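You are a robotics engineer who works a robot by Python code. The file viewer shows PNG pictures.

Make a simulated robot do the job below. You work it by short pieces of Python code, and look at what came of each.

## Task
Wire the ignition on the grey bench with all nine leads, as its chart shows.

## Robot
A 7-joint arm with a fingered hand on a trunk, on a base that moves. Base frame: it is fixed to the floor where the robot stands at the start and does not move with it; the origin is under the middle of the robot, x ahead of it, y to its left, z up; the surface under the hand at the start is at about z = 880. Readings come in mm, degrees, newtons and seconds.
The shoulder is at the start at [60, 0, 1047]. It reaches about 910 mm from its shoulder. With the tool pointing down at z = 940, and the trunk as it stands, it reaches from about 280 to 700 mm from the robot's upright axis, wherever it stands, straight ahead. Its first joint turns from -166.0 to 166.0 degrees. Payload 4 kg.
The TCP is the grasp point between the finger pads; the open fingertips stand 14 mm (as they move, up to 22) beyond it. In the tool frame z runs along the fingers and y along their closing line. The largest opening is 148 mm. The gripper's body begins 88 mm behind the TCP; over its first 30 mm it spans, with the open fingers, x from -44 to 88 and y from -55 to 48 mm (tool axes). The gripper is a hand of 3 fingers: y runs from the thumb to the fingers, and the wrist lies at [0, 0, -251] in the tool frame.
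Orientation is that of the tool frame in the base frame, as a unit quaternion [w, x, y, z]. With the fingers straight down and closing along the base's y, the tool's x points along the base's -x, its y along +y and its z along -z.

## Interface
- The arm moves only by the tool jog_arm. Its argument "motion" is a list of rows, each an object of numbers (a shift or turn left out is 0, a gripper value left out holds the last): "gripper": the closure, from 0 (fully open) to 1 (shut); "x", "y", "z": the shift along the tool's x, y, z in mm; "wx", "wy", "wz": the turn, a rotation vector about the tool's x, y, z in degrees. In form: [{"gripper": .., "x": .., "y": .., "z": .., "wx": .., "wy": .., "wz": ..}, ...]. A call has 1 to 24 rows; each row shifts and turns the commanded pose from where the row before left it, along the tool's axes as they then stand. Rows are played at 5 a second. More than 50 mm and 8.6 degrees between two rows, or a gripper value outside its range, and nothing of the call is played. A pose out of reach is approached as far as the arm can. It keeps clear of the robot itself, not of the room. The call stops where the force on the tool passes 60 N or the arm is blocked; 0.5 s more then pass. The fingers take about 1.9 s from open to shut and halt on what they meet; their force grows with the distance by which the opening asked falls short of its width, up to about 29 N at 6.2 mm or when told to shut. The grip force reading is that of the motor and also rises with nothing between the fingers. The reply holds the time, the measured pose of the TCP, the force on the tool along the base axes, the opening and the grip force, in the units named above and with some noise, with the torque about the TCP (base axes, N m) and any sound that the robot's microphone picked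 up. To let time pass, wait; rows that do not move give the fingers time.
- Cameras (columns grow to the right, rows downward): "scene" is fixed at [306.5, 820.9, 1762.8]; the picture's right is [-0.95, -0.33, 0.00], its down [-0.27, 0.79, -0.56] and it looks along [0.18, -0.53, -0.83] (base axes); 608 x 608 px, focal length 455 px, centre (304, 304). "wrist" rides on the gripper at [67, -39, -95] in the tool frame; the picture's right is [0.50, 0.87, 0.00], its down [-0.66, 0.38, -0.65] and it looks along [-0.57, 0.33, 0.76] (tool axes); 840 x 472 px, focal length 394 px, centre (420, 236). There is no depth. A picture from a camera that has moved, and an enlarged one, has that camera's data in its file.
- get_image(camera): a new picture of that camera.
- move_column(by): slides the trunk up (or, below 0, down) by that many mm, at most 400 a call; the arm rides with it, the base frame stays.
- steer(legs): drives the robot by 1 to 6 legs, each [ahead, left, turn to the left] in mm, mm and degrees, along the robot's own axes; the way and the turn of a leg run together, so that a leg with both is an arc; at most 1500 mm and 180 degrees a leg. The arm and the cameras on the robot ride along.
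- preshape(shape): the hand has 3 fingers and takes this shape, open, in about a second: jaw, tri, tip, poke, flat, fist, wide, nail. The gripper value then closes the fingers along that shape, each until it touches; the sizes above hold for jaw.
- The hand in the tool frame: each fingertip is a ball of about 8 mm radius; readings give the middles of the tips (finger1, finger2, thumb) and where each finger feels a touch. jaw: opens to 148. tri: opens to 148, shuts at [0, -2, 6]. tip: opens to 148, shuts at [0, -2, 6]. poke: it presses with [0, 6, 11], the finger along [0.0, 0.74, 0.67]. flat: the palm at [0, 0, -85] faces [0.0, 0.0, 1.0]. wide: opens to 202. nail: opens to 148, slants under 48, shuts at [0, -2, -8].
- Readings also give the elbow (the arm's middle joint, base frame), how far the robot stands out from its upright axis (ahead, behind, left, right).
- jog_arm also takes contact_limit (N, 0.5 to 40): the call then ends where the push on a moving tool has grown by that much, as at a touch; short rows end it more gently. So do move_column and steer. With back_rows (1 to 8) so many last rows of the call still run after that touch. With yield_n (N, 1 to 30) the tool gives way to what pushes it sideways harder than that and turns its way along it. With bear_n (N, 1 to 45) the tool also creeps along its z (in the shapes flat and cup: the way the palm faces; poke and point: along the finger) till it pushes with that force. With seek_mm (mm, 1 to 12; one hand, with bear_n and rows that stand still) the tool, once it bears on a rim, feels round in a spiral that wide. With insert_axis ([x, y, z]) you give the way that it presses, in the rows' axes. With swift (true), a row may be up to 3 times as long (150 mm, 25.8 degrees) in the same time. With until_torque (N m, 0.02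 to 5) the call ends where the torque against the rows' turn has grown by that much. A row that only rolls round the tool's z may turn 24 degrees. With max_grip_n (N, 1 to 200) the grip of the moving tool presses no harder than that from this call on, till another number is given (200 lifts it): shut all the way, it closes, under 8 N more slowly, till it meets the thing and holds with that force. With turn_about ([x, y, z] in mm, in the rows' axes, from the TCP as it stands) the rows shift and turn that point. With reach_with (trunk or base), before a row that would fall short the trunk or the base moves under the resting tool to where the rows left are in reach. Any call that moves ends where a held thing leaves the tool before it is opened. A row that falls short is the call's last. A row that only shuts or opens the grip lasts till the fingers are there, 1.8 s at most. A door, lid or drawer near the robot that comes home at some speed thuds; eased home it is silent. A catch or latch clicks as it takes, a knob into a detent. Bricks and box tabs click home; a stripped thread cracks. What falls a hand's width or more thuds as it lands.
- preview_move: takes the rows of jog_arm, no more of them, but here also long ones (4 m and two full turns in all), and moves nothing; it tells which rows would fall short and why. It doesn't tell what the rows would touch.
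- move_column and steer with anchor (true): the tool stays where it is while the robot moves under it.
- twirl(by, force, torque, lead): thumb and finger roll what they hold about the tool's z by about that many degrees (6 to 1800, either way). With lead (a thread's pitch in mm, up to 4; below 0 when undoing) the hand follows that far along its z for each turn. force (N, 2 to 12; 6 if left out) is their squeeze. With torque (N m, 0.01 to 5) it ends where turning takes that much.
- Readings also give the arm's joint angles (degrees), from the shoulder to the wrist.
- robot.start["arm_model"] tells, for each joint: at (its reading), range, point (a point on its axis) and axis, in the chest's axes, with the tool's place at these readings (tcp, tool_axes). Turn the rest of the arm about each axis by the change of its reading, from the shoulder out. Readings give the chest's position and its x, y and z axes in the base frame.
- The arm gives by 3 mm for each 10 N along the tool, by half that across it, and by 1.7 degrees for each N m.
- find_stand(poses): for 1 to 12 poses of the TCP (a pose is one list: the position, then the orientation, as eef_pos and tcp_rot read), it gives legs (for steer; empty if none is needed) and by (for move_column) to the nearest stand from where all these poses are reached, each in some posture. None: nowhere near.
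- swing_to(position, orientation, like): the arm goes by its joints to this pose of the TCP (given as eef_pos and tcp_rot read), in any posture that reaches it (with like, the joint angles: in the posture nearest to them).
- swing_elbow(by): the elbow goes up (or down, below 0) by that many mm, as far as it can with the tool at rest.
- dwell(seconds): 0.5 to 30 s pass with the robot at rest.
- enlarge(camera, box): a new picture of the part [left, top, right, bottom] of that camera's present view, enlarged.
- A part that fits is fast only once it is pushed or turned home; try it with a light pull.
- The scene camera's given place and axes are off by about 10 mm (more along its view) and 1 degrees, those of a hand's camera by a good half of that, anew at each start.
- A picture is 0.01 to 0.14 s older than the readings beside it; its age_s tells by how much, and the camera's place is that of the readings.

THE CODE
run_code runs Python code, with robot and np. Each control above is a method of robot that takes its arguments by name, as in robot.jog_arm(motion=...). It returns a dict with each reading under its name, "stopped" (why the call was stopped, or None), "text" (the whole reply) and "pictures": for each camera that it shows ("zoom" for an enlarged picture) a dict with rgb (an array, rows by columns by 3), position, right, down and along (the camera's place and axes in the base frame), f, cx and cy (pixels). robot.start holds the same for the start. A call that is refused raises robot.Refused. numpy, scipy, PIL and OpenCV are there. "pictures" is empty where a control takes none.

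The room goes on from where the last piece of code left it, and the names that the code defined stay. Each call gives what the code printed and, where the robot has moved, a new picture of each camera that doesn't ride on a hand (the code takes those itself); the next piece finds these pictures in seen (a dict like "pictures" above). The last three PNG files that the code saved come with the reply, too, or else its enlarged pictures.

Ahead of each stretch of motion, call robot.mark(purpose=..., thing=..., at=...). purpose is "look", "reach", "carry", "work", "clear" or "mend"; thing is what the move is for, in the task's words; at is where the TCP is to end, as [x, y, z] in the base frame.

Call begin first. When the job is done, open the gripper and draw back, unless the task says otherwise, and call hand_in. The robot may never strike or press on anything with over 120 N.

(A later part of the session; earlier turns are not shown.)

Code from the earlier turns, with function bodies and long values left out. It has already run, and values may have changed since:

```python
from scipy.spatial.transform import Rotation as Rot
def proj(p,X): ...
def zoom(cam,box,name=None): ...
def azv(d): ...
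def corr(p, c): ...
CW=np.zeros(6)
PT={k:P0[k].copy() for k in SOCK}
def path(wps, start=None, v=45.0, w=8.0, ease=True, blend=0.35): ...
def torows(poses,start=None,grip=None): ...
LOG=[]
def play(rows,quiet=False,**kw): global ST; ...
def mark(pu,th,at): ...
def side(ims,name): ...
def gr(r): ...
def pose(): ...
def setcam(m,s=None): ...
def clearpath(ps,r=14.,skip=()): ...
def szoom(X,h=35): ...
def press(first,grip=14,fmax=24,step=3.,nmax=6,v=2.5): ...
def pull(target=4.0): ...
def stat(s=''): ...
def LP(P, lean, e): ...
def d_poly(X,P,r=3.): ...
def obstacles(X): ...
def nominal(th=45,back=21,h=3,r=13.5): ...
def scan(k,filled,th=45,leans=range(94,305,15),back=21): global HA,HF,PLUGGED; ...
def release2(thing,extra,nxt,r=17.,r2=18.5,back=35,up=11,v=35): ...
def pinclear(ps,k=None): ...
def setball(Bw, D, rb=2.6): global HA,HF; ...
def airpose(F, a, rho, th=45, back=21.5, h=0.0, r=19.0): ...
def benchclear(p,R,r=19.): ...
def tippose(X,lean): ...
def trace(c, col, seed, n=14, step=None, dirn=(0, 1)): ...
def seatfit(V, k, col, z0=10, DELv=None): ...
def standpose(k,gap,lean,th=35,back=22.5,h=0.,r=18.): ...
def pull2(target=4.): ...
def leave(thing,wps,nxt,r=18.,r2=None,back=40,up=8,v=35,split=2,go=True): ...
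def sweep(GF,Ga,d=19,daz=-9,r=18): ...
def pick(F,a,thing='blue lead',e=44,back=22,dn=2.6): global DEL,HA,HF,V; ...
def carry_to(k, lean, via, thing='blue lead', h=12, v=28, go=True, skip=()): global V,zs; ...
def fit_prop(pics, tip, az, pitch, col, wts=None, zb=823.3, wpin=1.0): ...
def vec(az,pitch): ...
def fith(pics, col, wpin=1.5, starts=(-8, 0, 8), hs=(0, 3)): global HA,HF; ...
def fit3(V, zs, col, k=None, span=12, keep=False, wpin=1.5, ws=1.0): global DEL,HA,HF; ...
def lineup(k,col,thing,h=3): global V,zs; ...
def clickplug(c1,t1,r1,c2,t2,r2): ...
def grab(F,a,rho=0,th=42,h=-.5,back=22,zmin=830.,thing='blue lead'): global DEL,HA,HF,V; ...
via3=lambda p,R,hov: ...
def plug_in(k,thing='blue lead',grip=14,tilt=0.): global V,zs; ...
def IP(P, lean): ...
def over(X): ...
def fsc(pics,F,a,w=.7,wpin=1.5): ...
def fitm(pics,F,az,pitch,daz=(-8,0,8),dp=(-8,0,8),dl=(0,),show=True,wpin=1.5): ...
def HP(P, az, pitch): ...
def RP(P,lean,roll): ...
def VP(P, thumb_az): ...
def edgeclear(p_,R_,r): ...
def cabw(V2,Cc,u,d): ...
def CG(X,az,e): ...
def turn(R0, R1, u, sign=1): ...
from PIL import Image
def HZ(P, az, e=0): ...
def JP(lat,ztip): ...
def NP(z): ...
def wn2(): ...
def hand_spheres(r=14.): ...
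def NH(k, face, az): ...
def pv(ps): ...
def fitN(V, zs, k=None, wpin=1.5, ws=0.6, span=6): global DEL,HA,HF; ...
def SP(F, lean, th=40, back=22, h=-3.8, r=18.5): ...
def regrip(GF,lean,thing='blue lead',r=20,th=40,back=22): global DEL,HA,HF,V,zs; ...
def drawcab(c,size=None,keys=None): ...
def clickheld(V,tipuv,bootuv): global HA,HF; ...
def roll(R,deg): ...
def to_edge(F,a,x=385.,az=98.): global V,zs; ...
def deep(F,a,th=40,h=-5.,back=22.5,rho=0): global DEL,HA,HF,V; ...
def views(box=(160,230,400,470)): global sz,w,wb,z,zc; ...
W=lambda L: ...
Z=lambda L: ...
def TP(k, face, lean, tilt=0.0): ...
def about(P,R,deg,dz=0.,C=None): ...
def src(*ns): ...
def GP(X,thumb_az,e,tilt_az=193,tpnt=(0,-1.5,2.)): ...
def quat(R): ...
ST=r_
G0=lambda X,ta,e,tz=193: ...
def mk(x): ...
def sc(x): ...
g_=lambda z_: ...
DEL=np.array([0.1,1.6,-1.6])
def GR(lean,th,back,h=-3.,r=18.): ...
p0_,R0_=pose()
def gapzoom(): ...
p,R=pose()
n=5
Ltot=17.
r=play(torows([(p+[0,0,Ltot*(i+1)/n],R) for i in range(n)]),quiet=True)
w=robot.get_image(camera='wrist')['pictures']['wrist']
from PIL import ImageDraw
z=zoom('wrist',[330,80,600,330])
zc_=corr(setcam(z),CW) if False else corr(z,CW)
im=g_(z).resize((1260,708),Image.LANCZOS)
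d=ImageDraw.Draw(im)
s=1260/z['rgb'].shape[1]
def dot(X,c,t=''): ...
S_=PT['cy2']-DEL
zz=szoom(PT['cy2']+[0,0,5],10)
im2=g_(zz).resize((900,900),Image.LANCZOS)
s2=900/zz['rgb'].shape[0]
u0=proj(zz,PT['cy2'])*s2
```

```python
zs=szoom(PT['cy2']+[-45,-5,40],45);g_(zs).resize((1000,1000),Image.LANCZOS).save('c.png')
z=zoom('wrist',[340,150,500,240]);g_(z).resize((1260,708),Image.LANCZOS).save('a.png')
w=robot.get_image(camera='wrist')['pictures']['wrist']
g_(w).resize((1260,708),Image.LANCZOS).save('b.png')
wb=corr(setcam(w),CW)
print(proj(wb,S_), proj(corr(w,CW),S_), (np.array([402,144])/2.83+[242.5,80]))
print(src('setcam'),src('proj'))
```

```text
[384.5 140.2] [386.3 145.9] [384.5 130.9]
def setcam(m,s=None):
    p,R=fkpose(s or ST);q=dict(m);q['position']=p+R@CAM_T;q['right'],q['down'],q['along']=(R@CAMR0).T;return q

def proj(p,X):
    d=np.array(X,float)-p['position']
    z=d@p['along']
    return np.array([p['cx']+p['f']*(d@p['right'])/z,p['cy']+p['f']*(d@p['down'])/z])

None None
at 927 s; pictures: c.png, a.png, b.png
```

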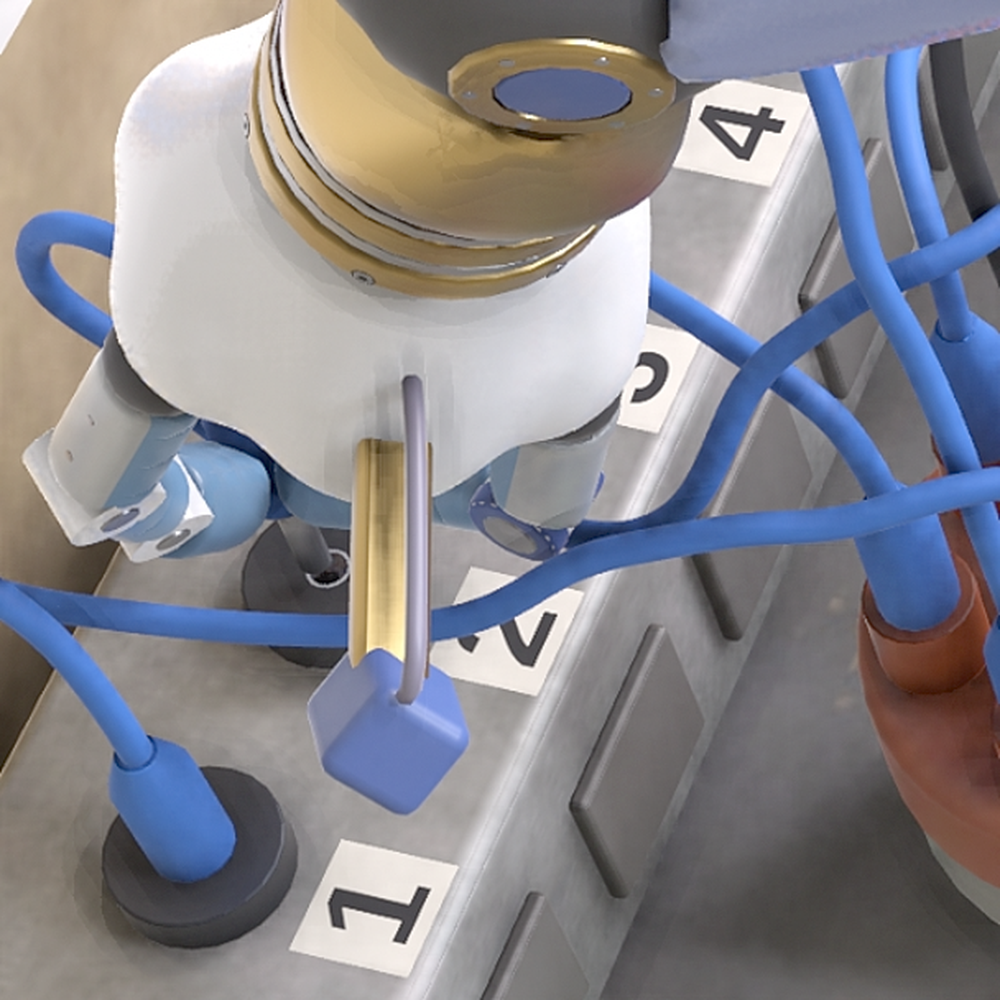

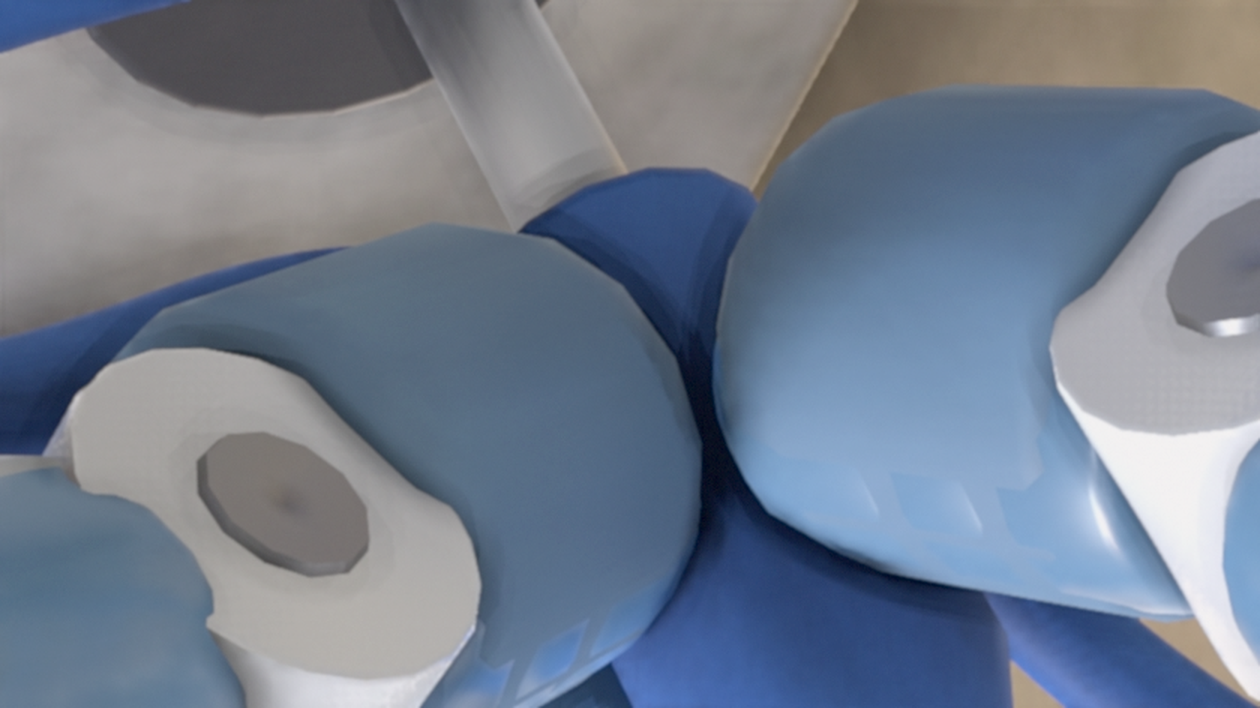

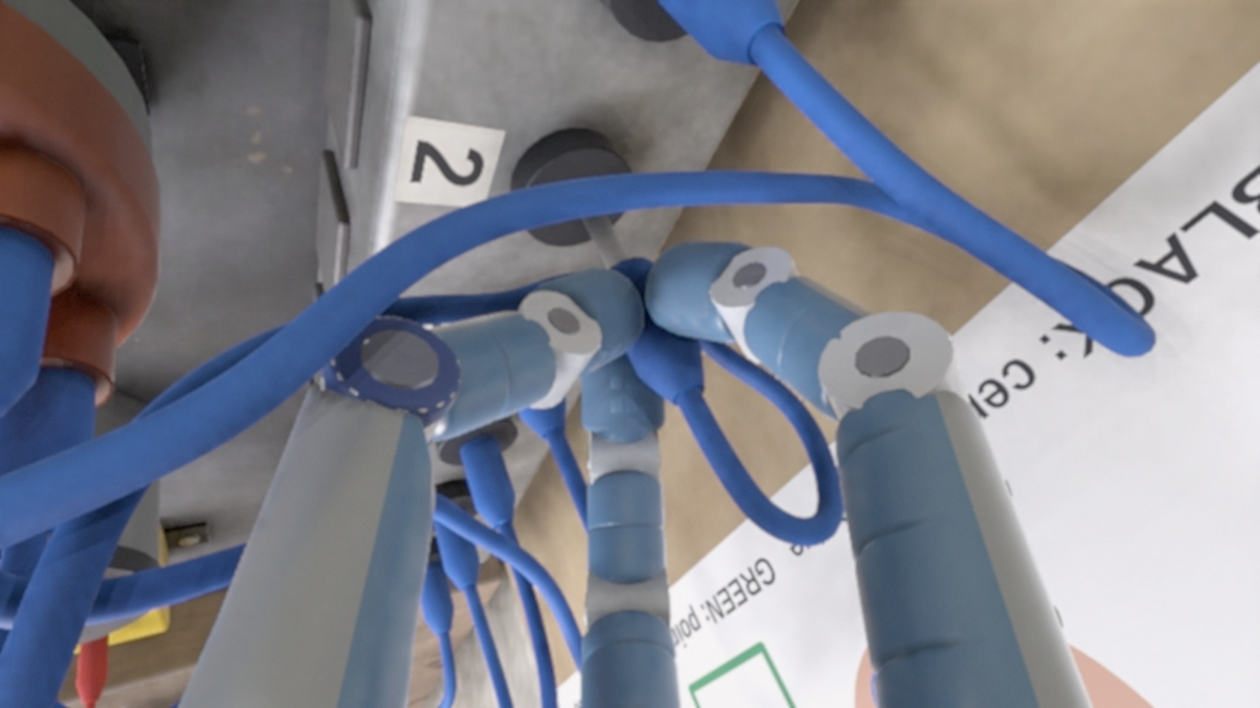

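```python
def ray_(p,u):
    d=p['along']+p['right']*(u[0]-p['cx'])/p['f']+p['down']*(u[1]-p['cy'])/p['f'];return np.array(p['position'],float),d/np.linalg.norm(d)
# shift both cameras so that the hole projects where it is seen
wq=dict(wb);hole_px=np.array([402,144])/2.83+[242.5,80]
o,d=ray_(wq,hole_px);H0=PT['cy2'].copy();t=(H0-o)@d;wq['position']=wq['position']+(H0-(o+t*d));print('shift',(H0-(o+t*d)).round(1))
ss=zs['rgb'].shape[0]/1000
print('scene hole',proj(zs,H0)/ss)
sc=np.array([(570,535),(620,532),(655,520),(680,503),(700,475),(715,440),(745,385),(790,340),(830,315),(920,265),(1000,225)],float)
tt_=np.linspace(0,len(sc)-1,400);SC=np.c_[np.interp(tt_,range(len(sc)),sc[:,0]),np.interp(tt_,range(len(sc)),sc[:,1])]
for u in [(575,288),(530,300),(460,309),(400,312),(280,338),(200,388),(150,430),(100,510),(60,600)]:
    o,d=ray_(wq,np.array(u)/1.5);ts=np.arange(60,220,.5);X_=o+ts[:,None]*d
    U_=np.array([proj(zs,x)/ss for x in X_]);D_=np.linalg.norm(U_[:,None]-SC[None],axis=2).min(1);i=D_.argmin()
    print(u,(X_[i]-H0).round(1),round(D_[i],1),U_[i].round(0))
for u in [(575,288),(530,300),(460,309),(400,312),(705,348),(750,372),(790,405)]:
    o,d=ray_(wq,np.array(u)/1.5);print(u,[((o+d*(H0[1]+yy-o[1])/d[1])-H0).round(1).tolist() for yy in (0,-6,-11)])
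# face front edge
for u in [(635,259)]:
    o,d=ray_(wq,np.array(u)/1.5);print('face edge',[((o+d*(H0[1]+yy-o[1])/d[1])-H0).round(1).tolist() for yy in (7.8,6)])
```

```text
shift [ 0.3 -1.2  1. ]
scene hole [328.2 568.7]
(575, 288) [-40.2  26.6  66.5] 212.1 [359. 559.]
(530, 300) [-34.5   7.4  49.7] 166.6 [405. 513.]
(460, 309) [-42.   -5.8  39.6] 92.2 [487. 494.]
(400, 312) [-55.1  -3.6  43.1] 37.0 [541. 512.]
(280, 338) [-70.9 -31.2  25. ] 0.4 [704. 466.]
(200, 388) [-85.7  -6.   57.4] 1.3 [680. 504.]
(150, 430) [-91.    0.1  68.5] 3.2 [679. 508.]
(100, 510) [-95.5  -3.1  77. ] 0.3 [700. 474.]
(60, 600) [-98.7  -7.4  85.1] 0.4 [718. 436.]
(575, 288) [[-16.0, 0.0, 37.4], [-10.5, -6.0, 30.9], [-6.0, -11.0, 25.4]]
(530, 300) [[-29.0, 0.0, 42.0], [-24.6, -6.0, 35.8], [-20.8, -11.0, 30.6]]
(460, 309) [[-45.1, 0.0, 45.4], [-41.9, -6.0, 39.4], [-39.2, -11.0, 34.4]]
(400, 312) [[-56.5, 0.0, 46.6], [-54.1, -6.0, 40.7], [-52.1, -11.0, 35.9]]
(705, 348) [[13.2, 0.0, 55.9], [20.9, -6.0, 50.7], [27.3, -11.0, 46.5]]
(750, 372) [[23.4, 0.0, 63.8], [31.9, -6.0, 59.3], [38.9, -11.0, 55.5]]
(790, 405) [[29.8, 0.0, 74.4], [38.8, -6.0, 70.7], [46.3, -11.0, 67.6]]
face edge [[-1.7, 7.8, 34.5], [0.4, 6.0, 32.3]]
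at 927 s; pictures: none, as the robot has not moved
```

```python
p,R=pose()
mark('work','blue lead plug at cylinder 2',[748.5,451.5,934])
off=np.array([-1.3,-.4,0])
ps=[(p+off,R)]+[(p+off-[0,0,2.*(i+1)],R) for i in range(6)]
r=play(torows(ps,grip=gr(7.)),quiet=True,contact_limit=7,max_grip_n=14);stat('in');print(r['eef_pos'],r['force'],r['moment'],pose()[0].round(1))
z=zoom('wrist',[330,80,600,330]);side([g_(z).resize((1260,708),Image.LANCZOS)],'a.png')
zz=szoom(PT['cy2']+[0,0,5],10);g_(zz).resize((900,900),Image.LANCZOS).save('c.png')
```

```text
in 929.1 [[12.9, 4.2, 6.6], [-12.7, 4.0, 6.1], [0.4, -8.7, 2.6]] [[7.1, 3.8, 5.6], [-7.1, 4.5, 6.0], [0.0, -2.8, 6.1]] w 9.2 gf 10.0 F [0.3, -0.1, 0.5] Tz [952.3 952.7 949.8]  
[748.3, 451.2, 957.1] [0.3, -0.1, 0.5] [0.04, 0.05, -0.05] [748.6 451.2 956.2]
at 929 s; pictures: scene, a.png, c.png
```

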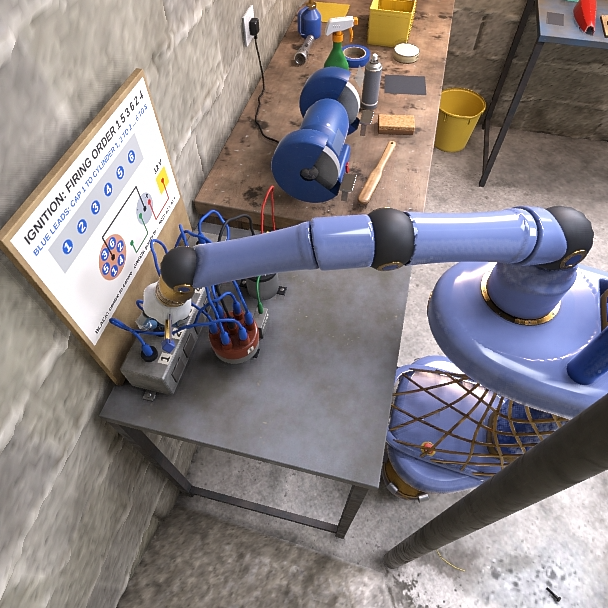

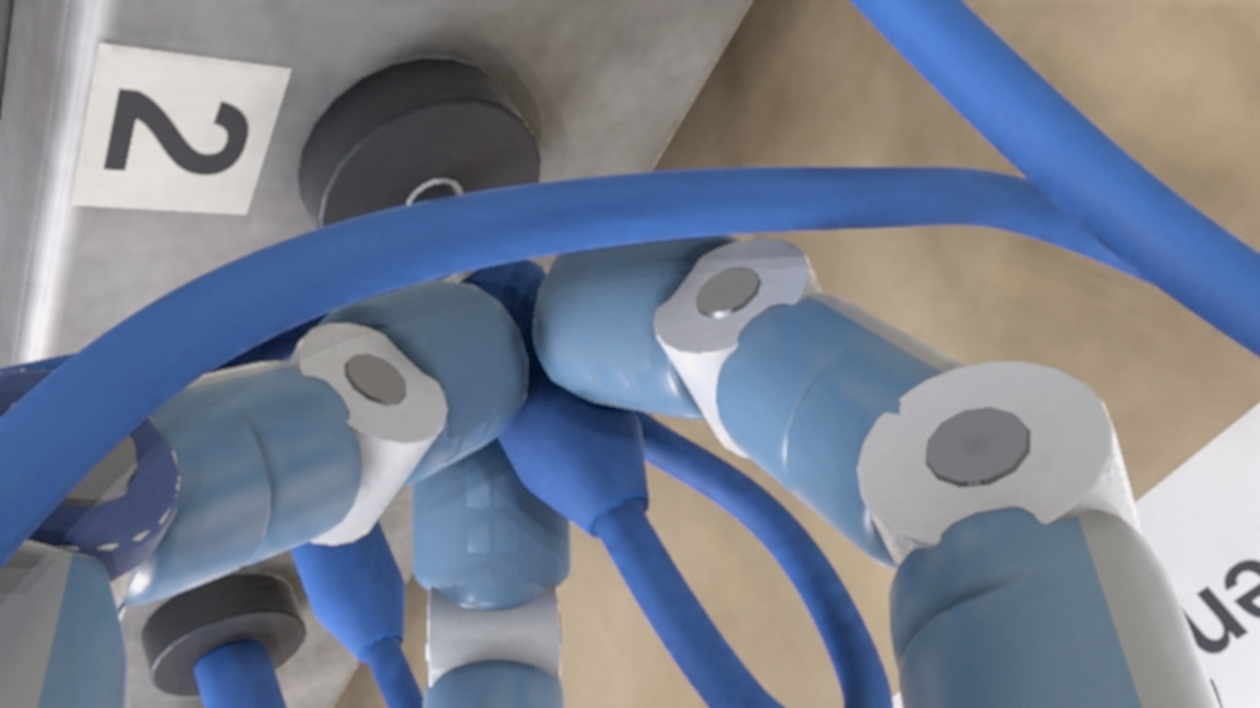

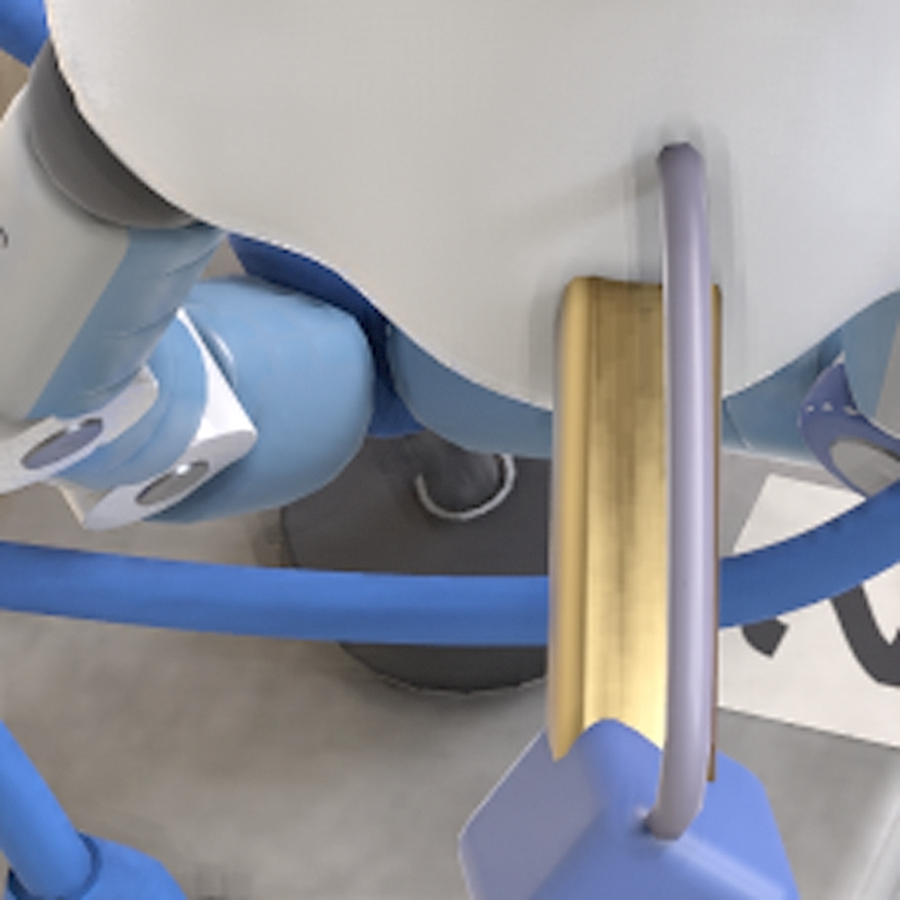

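```python
ok=press(21,grip=17,fmax=16,step=3.,nmax=4);print(ok);stat('pressed');print(ST['eef_pos'],pose()[0].round(1))
side([gapzoom()],'a.png')
w=robot.get_image(camera='wrist')['pictures']['wrist']
g_(w).resize((1260,708),Image.LANCZOS).save('b.png')
```

```text
down 14.2 F [0.2, -0.4, 11.3] gf 17.0  
  down 16.2 F [-1.1, 0.1, 12.7] gf 17.0  
  down 19.3 F [0.6, 0.4, 10.6] gf 17.6 heard: snap 
True
pressed 932.8 [[12.0, 5.2, 5.4], [-12.1, 4.5, 5.9], [0.1, -4.8, 2.5]] [[8.2, 5.6, 5.1], [-7.0, 4.0, 5.9], [0.0, -2.2, 5.0]] w 9.8 gf 17.6 F [0.6, 0.4, 10.6] Tz [934.5 933.7 932.3]  heard: snap
[746.6, 452.2, 934.7] [748.2 451.7 936.8]
at 933 s; pictures: scene, a.png, b.png
```

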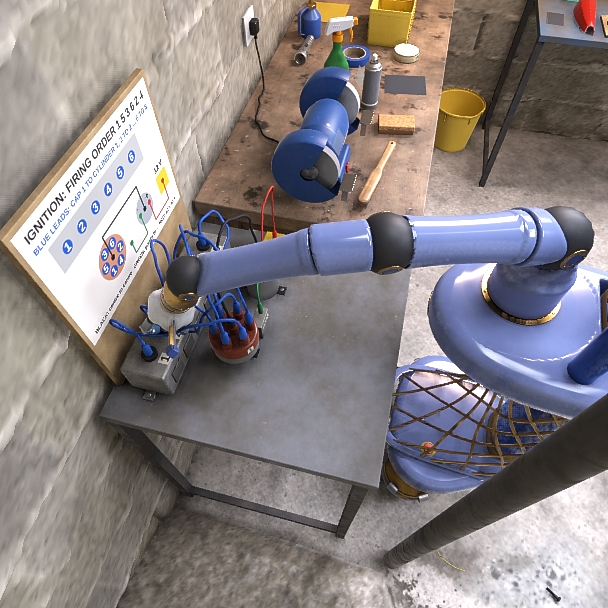

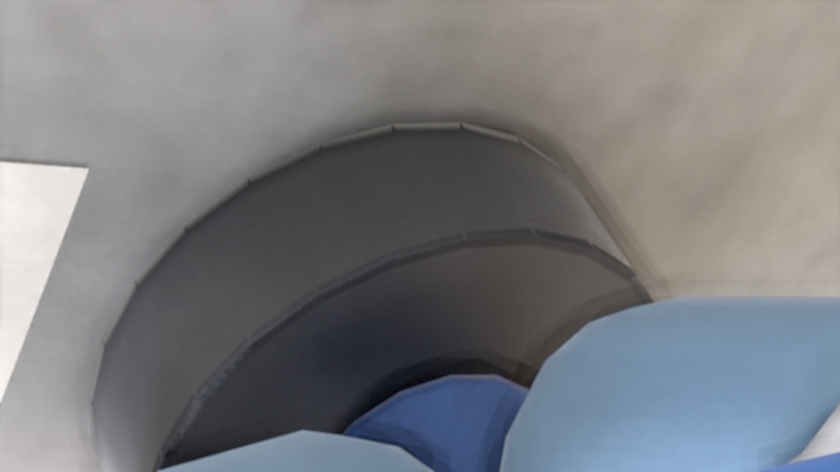

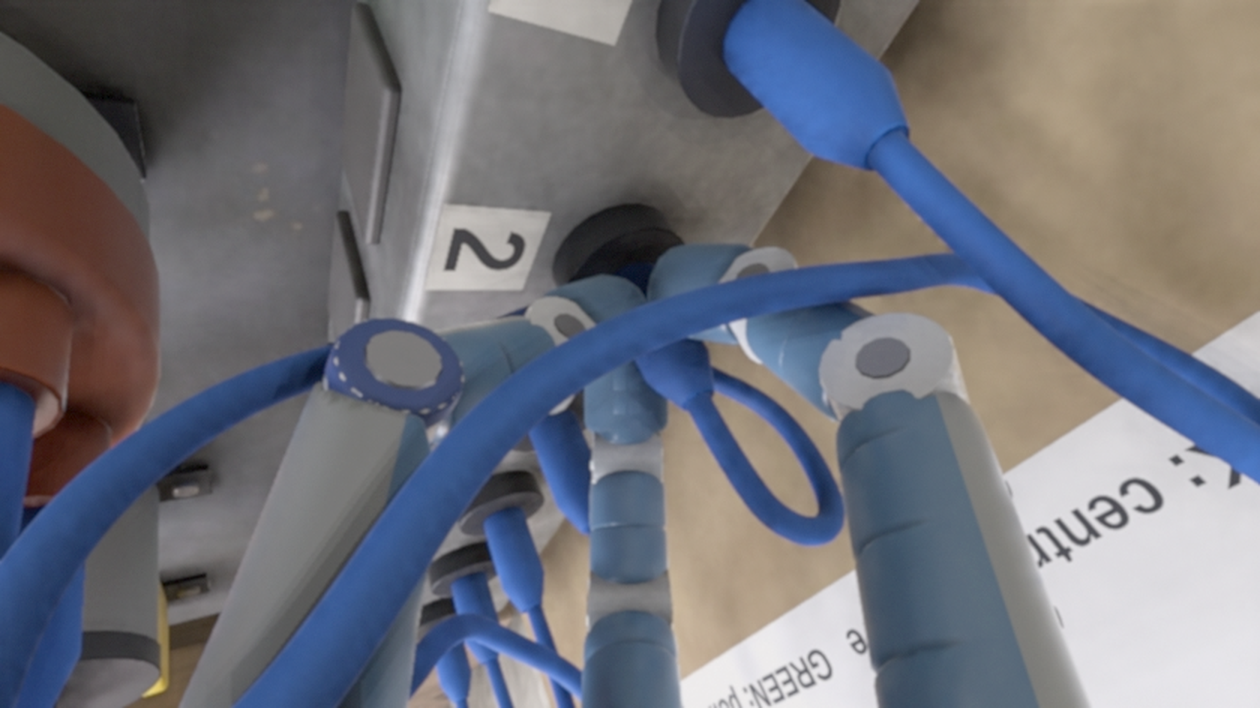

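```python
p,R=pose()
r=play(torows([(p-[0,0,1.5*(i+1)],R) for i in range(3)]),quiet=True,contact_limit=10);stat('flush?');print(r['eef_pos'],pose()[0].round(1))
ims=[gapzoom()];side(ims,'a.png')
```

```text
flush? 933.5 [[12.0, 5.2, 5.4], [-12.1, 4.5, 5.9], [0.1, -4.8, 2.5]] [[6.7, 5.2, 6.1], [-6.2, 3.6, 5.6], [-0.2, -1.1, 4.0]] w 9.9 gf 17.0 F [-0.7, -1.1, 15.0] Tz [932.8 931.9 930.5]  
[747.8, 451.0, 934.3] [748.  450.6 935. ]
at 934 s; pictures: scene, a.png
```

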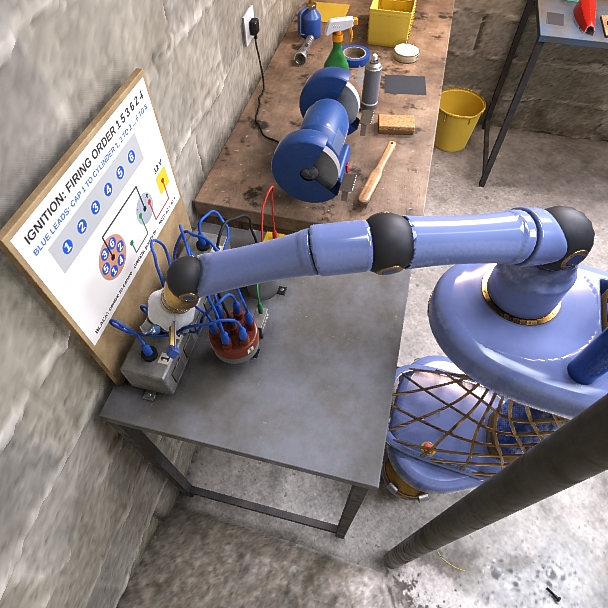

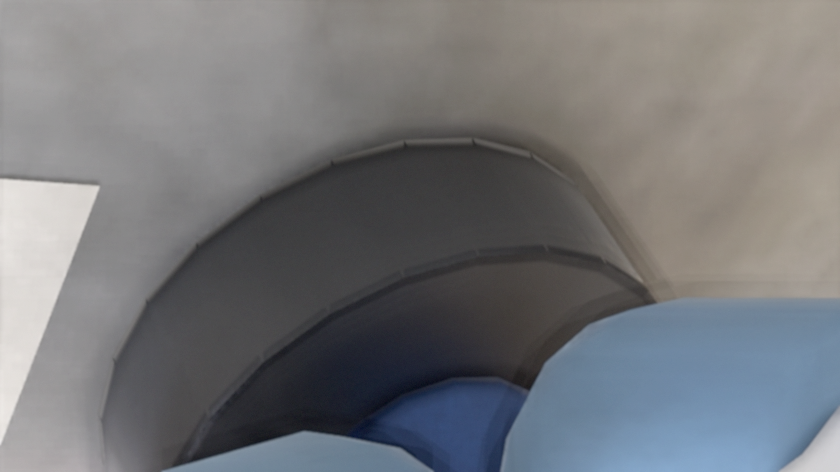

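```python
mark('work','blue lead plug at cylinder 2',[748.5,451,937])
r=pull(4.5);stat('pull');print(r['eef_pos'],pose()[0].round(1))
side([gapzoom()],'a.png')
```

```text
pull: up 1.8 F [-0.5, -0.6, -2.1] [-0.33, -0.05, -1.7]  
pull 935.0 [[13.3, 3.6, 5.9], [-13.0, 3.4, 6.0], [0.0, -6.3, 2.8]] [[7.1, 4.4, 5.2], [-7.3, 3.8, 5.8], [-0.2, -3.0, 5.8]] w 8.2 gf 12.3 F [-0.5, -0.6, -2.1] Tz [933.3 933.2 931.4]  
[747.8, 450.6, 937.1] [748.1 450.4 936.9]
at 935 s; pictures: scene, a.png
```

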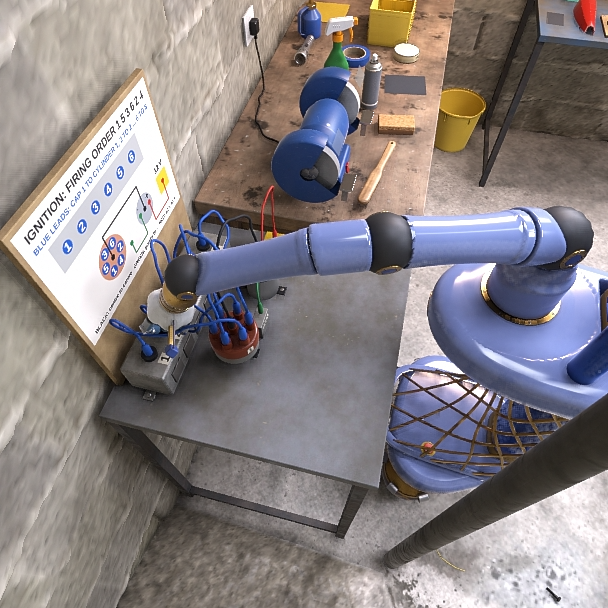

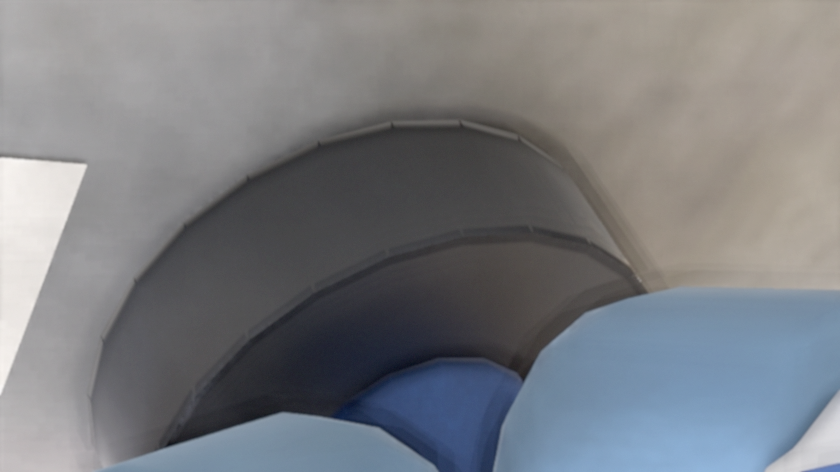

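```python
p,R=pose()
r=play(torows([(p+[0,0,1.5],R)])+[dict(),dict()],quiet=True);stat('pull');print(r['eef_pos'],r.get('mean force'),pose()[0].round(1))
side([gapzoom()],'a.png')
w=robot.get_image(camera='wrist')['pictures']['wrist']
g_(w).resize((1260,708),Image.LANCZOS).save('b.png')
zs=szoom(PT['cy2']+[-45,-5,40],60);g_(zs).resize((1000,1000),Image.LANCZOS).save('c.png')
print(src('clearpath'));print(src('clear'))
for j in range(391,396): print(LOG[j]['eef_pos'],LOG[j]['tcp_rot'],LOG[j]['joint angles'])
```

```text
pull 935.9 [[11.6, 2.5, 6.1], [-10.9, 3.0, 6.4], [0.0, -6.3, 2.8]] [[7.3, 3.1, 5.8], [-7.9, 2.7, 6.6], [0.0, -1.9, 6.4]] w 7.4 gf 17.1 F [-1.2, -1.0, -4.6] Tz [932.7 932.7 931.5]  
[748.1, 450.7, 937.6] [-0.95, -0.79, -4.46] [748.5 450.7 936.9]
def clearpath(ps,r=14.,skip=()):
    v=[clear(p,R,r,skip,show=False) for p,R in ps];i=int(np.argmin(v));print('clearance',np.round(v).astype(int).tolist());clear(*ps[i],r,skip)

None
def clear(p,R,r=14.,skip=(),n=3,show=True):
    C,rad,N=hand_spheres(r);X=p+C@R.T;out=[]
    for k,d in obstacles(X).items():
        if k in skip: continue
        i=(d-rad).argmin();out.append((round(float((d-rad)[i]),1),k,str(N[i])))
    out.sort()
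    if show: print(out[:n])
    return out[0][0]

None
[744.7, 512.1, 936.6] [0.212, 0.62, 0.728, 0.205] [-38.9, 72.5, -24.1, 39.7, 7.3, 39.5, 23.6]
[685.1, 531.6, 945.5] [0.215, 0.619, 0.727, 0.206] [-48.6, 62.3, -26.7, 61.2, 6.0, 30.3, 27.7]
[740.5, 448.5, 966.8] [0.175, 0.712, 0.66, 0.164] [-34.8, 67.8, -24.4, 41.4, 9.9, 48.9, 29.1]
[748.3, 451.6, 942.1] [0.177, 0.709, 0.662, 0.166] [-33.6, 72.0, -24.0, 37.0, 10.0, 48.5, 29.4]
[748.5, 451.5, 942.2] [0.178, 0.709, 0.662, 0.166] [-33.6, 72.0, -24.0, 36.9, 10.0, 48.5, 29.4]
at 936 s; pictures: scene, a.png, b.png, c.png
```

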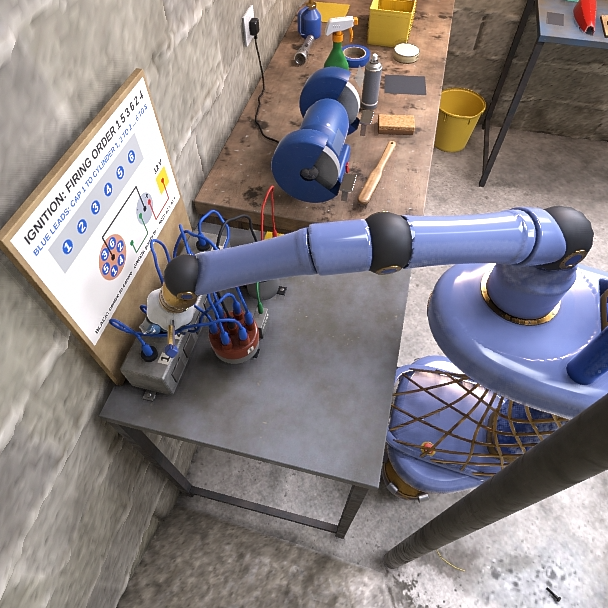

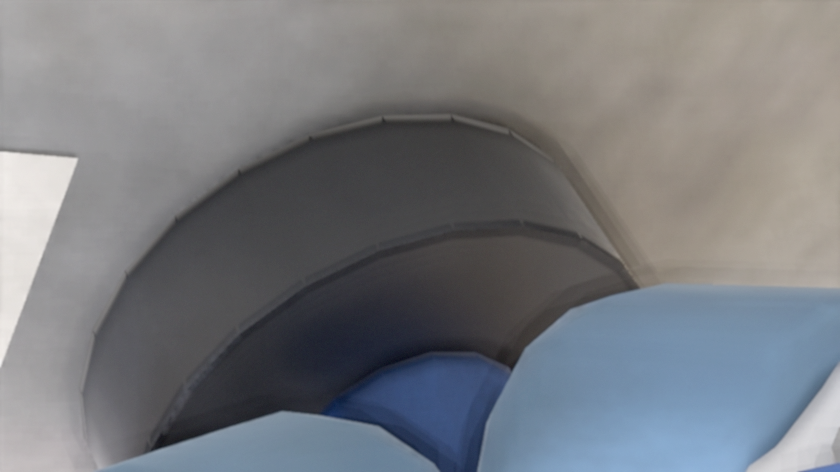

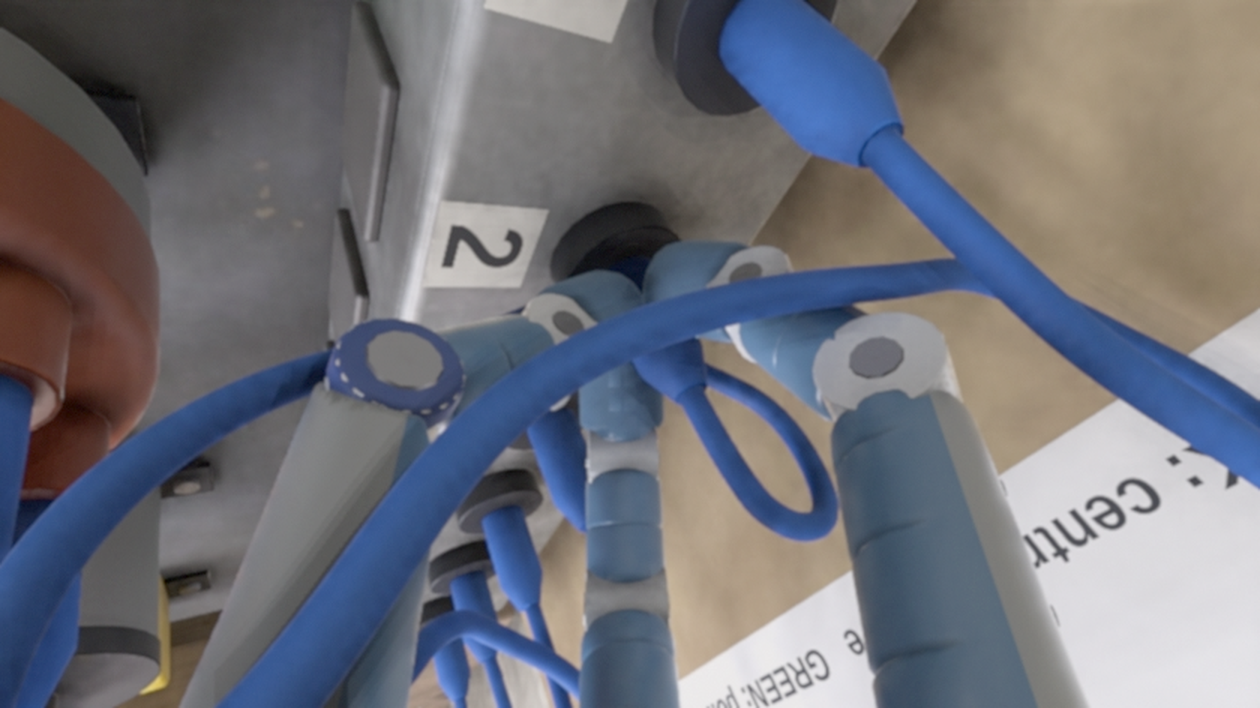

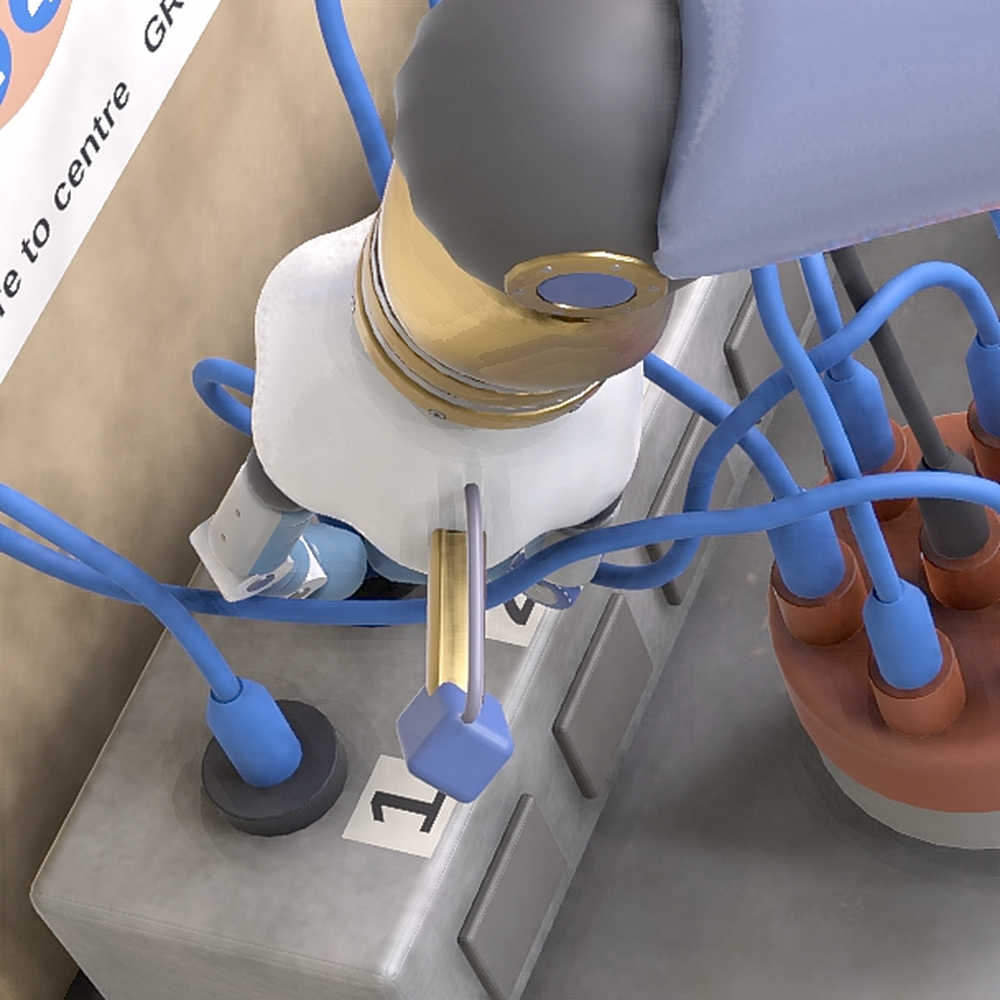

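```python
p,R=pose()
Rend=Rot.from_rotvec(np.radians([0,12,0])).as_matrix()@R
print(Rend[:,2].round(2))
ps1=path([(np.array([741,451,966.]),R),(np.array([730,456,1012.]),R)],v=8.)
ps2=path([(np.array([700,500,1040.]),R),(np.array([600,540,1075.]),R),(np.array([400,440,1075.]),Rend)],start=ps1[-1],v=40.)
clearpath(ps1,17.5);clearpath(ps2[:8],17.5);clearpath(ps2[8:],80)
rows=torows(ps1+ps2)
print(len(ps1),len(ps2))
print(robot.preview_move(motion=rows[:24])['text'])
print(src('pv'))
```

```text
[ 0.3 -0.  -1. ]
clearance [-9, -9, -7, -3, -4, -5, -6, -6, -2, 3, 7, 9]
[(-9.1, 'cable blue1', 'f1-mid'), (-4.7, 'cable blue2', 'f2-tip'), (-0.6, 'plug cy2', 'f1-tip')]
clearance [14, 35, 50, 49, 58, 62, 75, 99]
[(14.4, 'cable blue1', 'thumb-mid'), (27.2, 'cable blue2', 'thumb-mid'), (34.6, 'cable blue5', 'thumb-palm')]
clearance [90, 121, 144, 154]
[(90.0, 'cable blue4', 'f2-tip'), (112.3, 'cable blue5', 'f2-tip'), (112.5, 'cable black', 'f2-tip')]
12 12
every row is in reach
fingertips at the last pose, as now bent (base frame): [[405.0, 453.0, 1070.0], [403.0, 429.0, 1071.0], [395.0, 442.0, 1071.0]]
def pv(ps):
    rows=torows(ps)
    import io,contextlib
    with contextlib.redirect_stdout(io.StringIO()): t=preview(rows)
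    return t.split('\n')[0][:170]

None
at 936 s; pictures: scene
```

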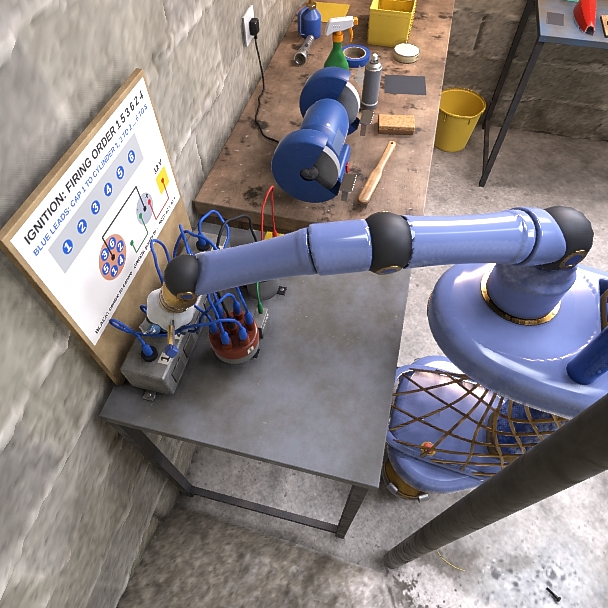

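```python
mark('clear','blue lead plug at cylinder 2',[730,456,1012])
p,R=pose()
rows=[dict(gripper=gr(18.5),z=2.0)]
r=play(rows,quiet=True);stat('open')
ps1=path([(np.array([741,451,966.]),R),(np.array([730,456,1012.]),R)],v=5.,ease=False)
r=play(torows(ps1),quiet=True,contact_limit=4);stat('up');print(r['eef_pos'])
w=robot.get_image(camera='wrist')['pictures']['wrist']
g_(w).resize((1260,708),Image.LANCZOS).save('b.png')
zs=szoom(PT['cy2']+[-45,-5,40],60);g_(zs).resize((1000,1000),Image.LANCZOS).save('c.png')
```

```text
open 936.6 [[14.0, 6.6, 4.6], [-14.6, 6.9, 6.2], [-0.2, -14.7, 5.1]] [None, [-7.7, 6.2, 5.8], None] w 16.9 gf 0.1 F [-0.2, 0.6, -0.5] Tz [935.9 934.6 925.5]  
up 940.5 [[15.8, 9.1, 6.1], [-15.8, 9.1, 5.5], [-0.1, -19.4, 6.7]] [None, None, None] w 21.3 gf 0.0 F [0.0, 0.0, 1.0] Tz [1011.6 1012.2  997.7]  
[730.1, 454.8, 1012.8]
at 940 s; pictures: scene, b.png, c.png
```

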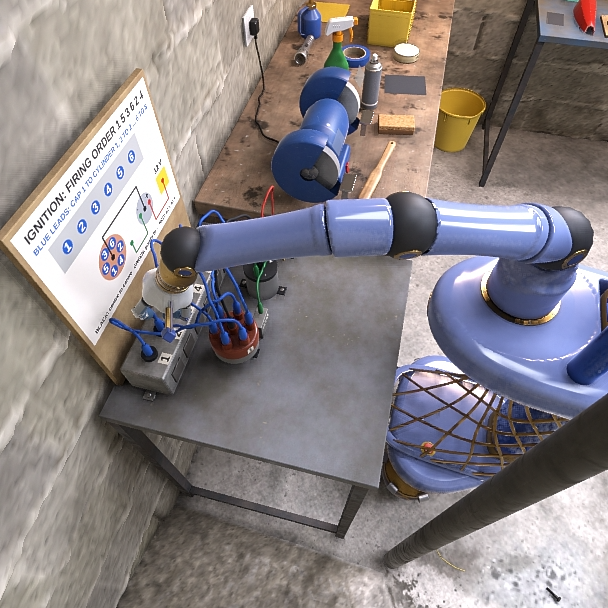

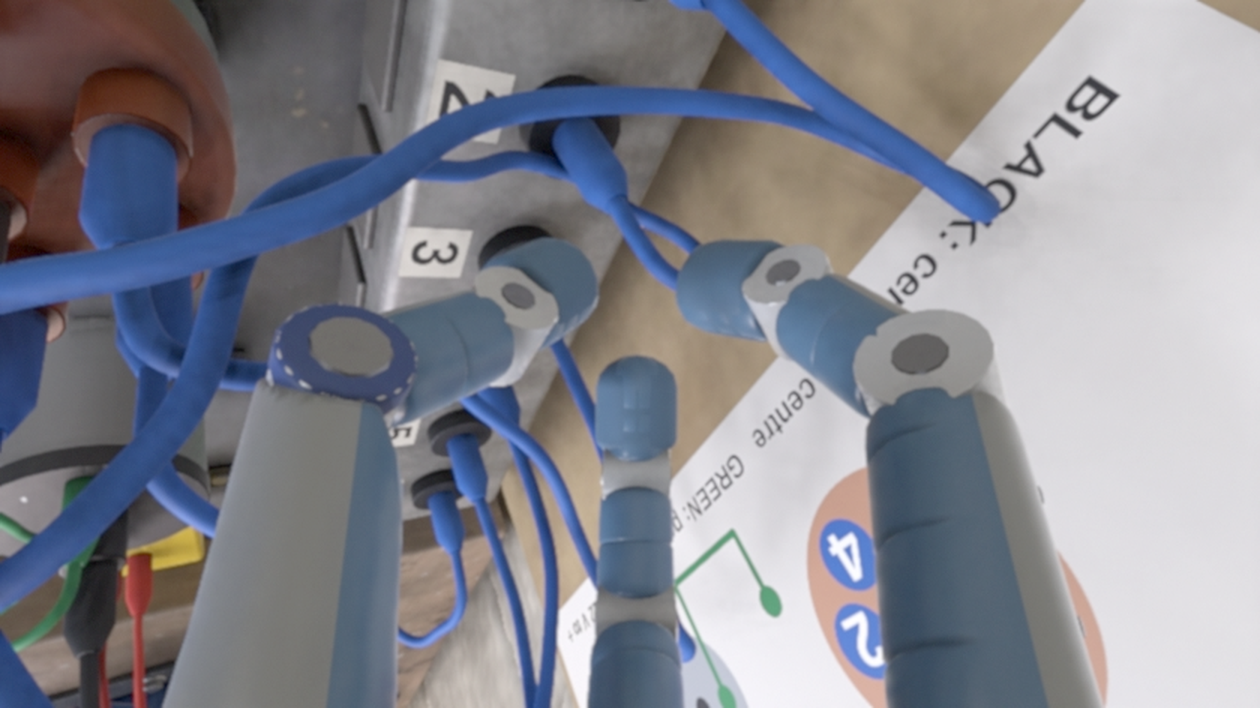

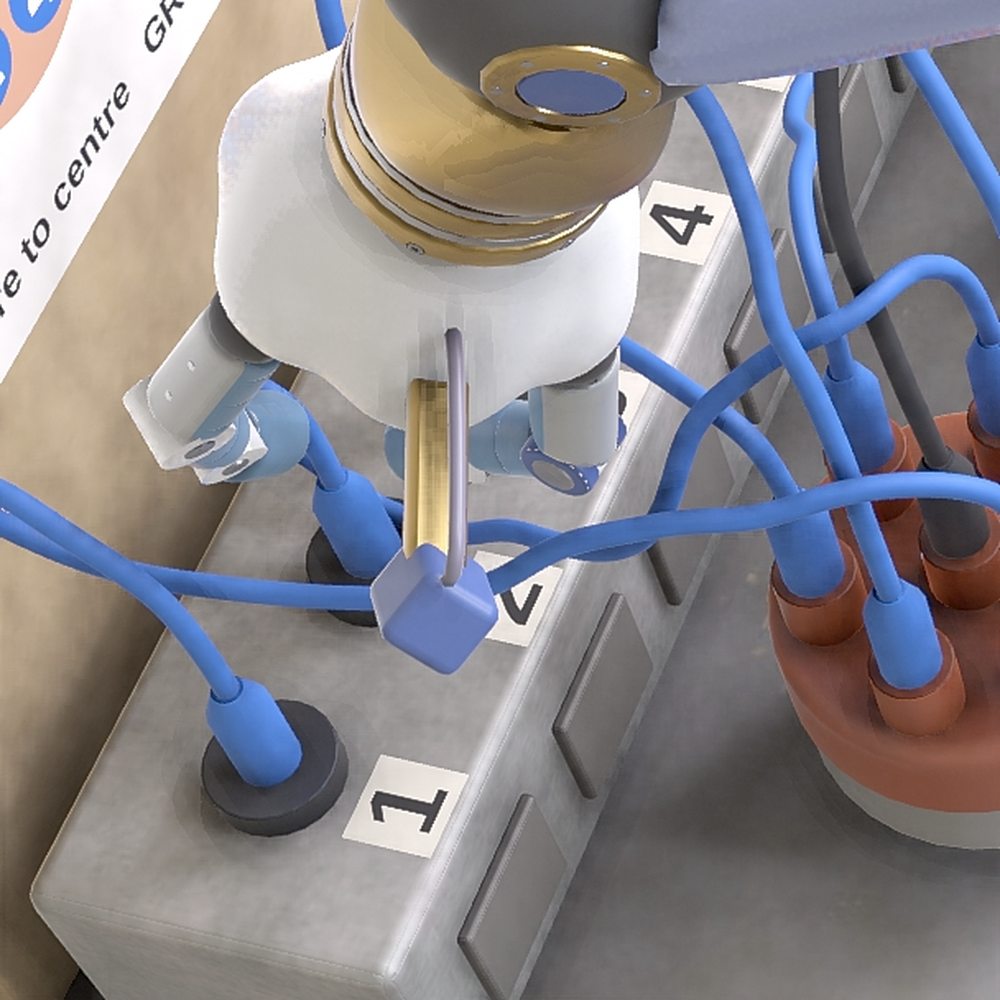

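```python
print({k:np.round(v,0).tolist() for k,v in PT.items()})
def wz(k,hw=22,dz=8):
    wb=corr(setcam(robot.get_image(camera='wrist')['pictures']['wrist']),CW)
    u=proj(wb,PT[k]+[0,0,dz]);dist=(PT[k]-wb['position'])@wb['along'];h=max(hw*wb['f']/dist,20)
    if not(0<u[0]<840 and 0<u[1]<472 and dist>0): return None
    z=zoom('wrist',[float(max(u[0]-h,0)),float(max(u[1]-h,0)),float(min(u[0]+h,840)),float(min(u[1]+h,472))])
    im=g_(z);ImageDraw.Draw(im).text((5,5),k,fill='yellow');return im
def grid(ims,name,nc=3,W=560):
    ims=[i.resize((W,int(W*i.height/i.width)),Image.LANCZOS) for i in ims if i is not None];H=max(i.height for i in ims);nr=-(-len(ims)//nc)
    I=Image.new('RGB',(W*nc,H*nr))
    for j,i in enumerate(ims): I.paste(i,((j%nc)*W,(j//nc)*H))
    I.save(name)
grid([wz(k) for k in PT],'a.png')
```

```text
{'12V': [626.0, 100.0, 870.0], 'plus': [619.0, 191.0, 905.0], 'minus': [615.0, 247.0, 905.0], 'coilc': [617.0, 219.0, 930.0], 'pts': [580.0, 320.0, 870.0], 'capc': [609.0, 404.0, 925.0], 'cap4': [578.0, 383.0, 925.0], 'cap2': [612.0, 366.0, 925.0], 'cap6': [643.0, 388.0, 925.0], 'cap3': [641.0, 426.0, 925.0], 'cap5': [607.0, 442.0, 925.0], 'cap1': [575.0, 421.0, 925.0], 'cy5': [769.0, 265.0, 915.0], 'cy4': [765.0, 327.0, 915.0], 'cy3': [761.0, 389.0, 915.0], 'cy2': [756.0, 451.0, 915.0], 'cy1': [752.0, 513.0, 915.0], 'cy6': [774.0, 204.0, 915.0], 'st1': [532.0, 468.0, 819.0], 'st2': [487.0, 548.0, 819.0]}
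at 940 s; pictures: a.png
```

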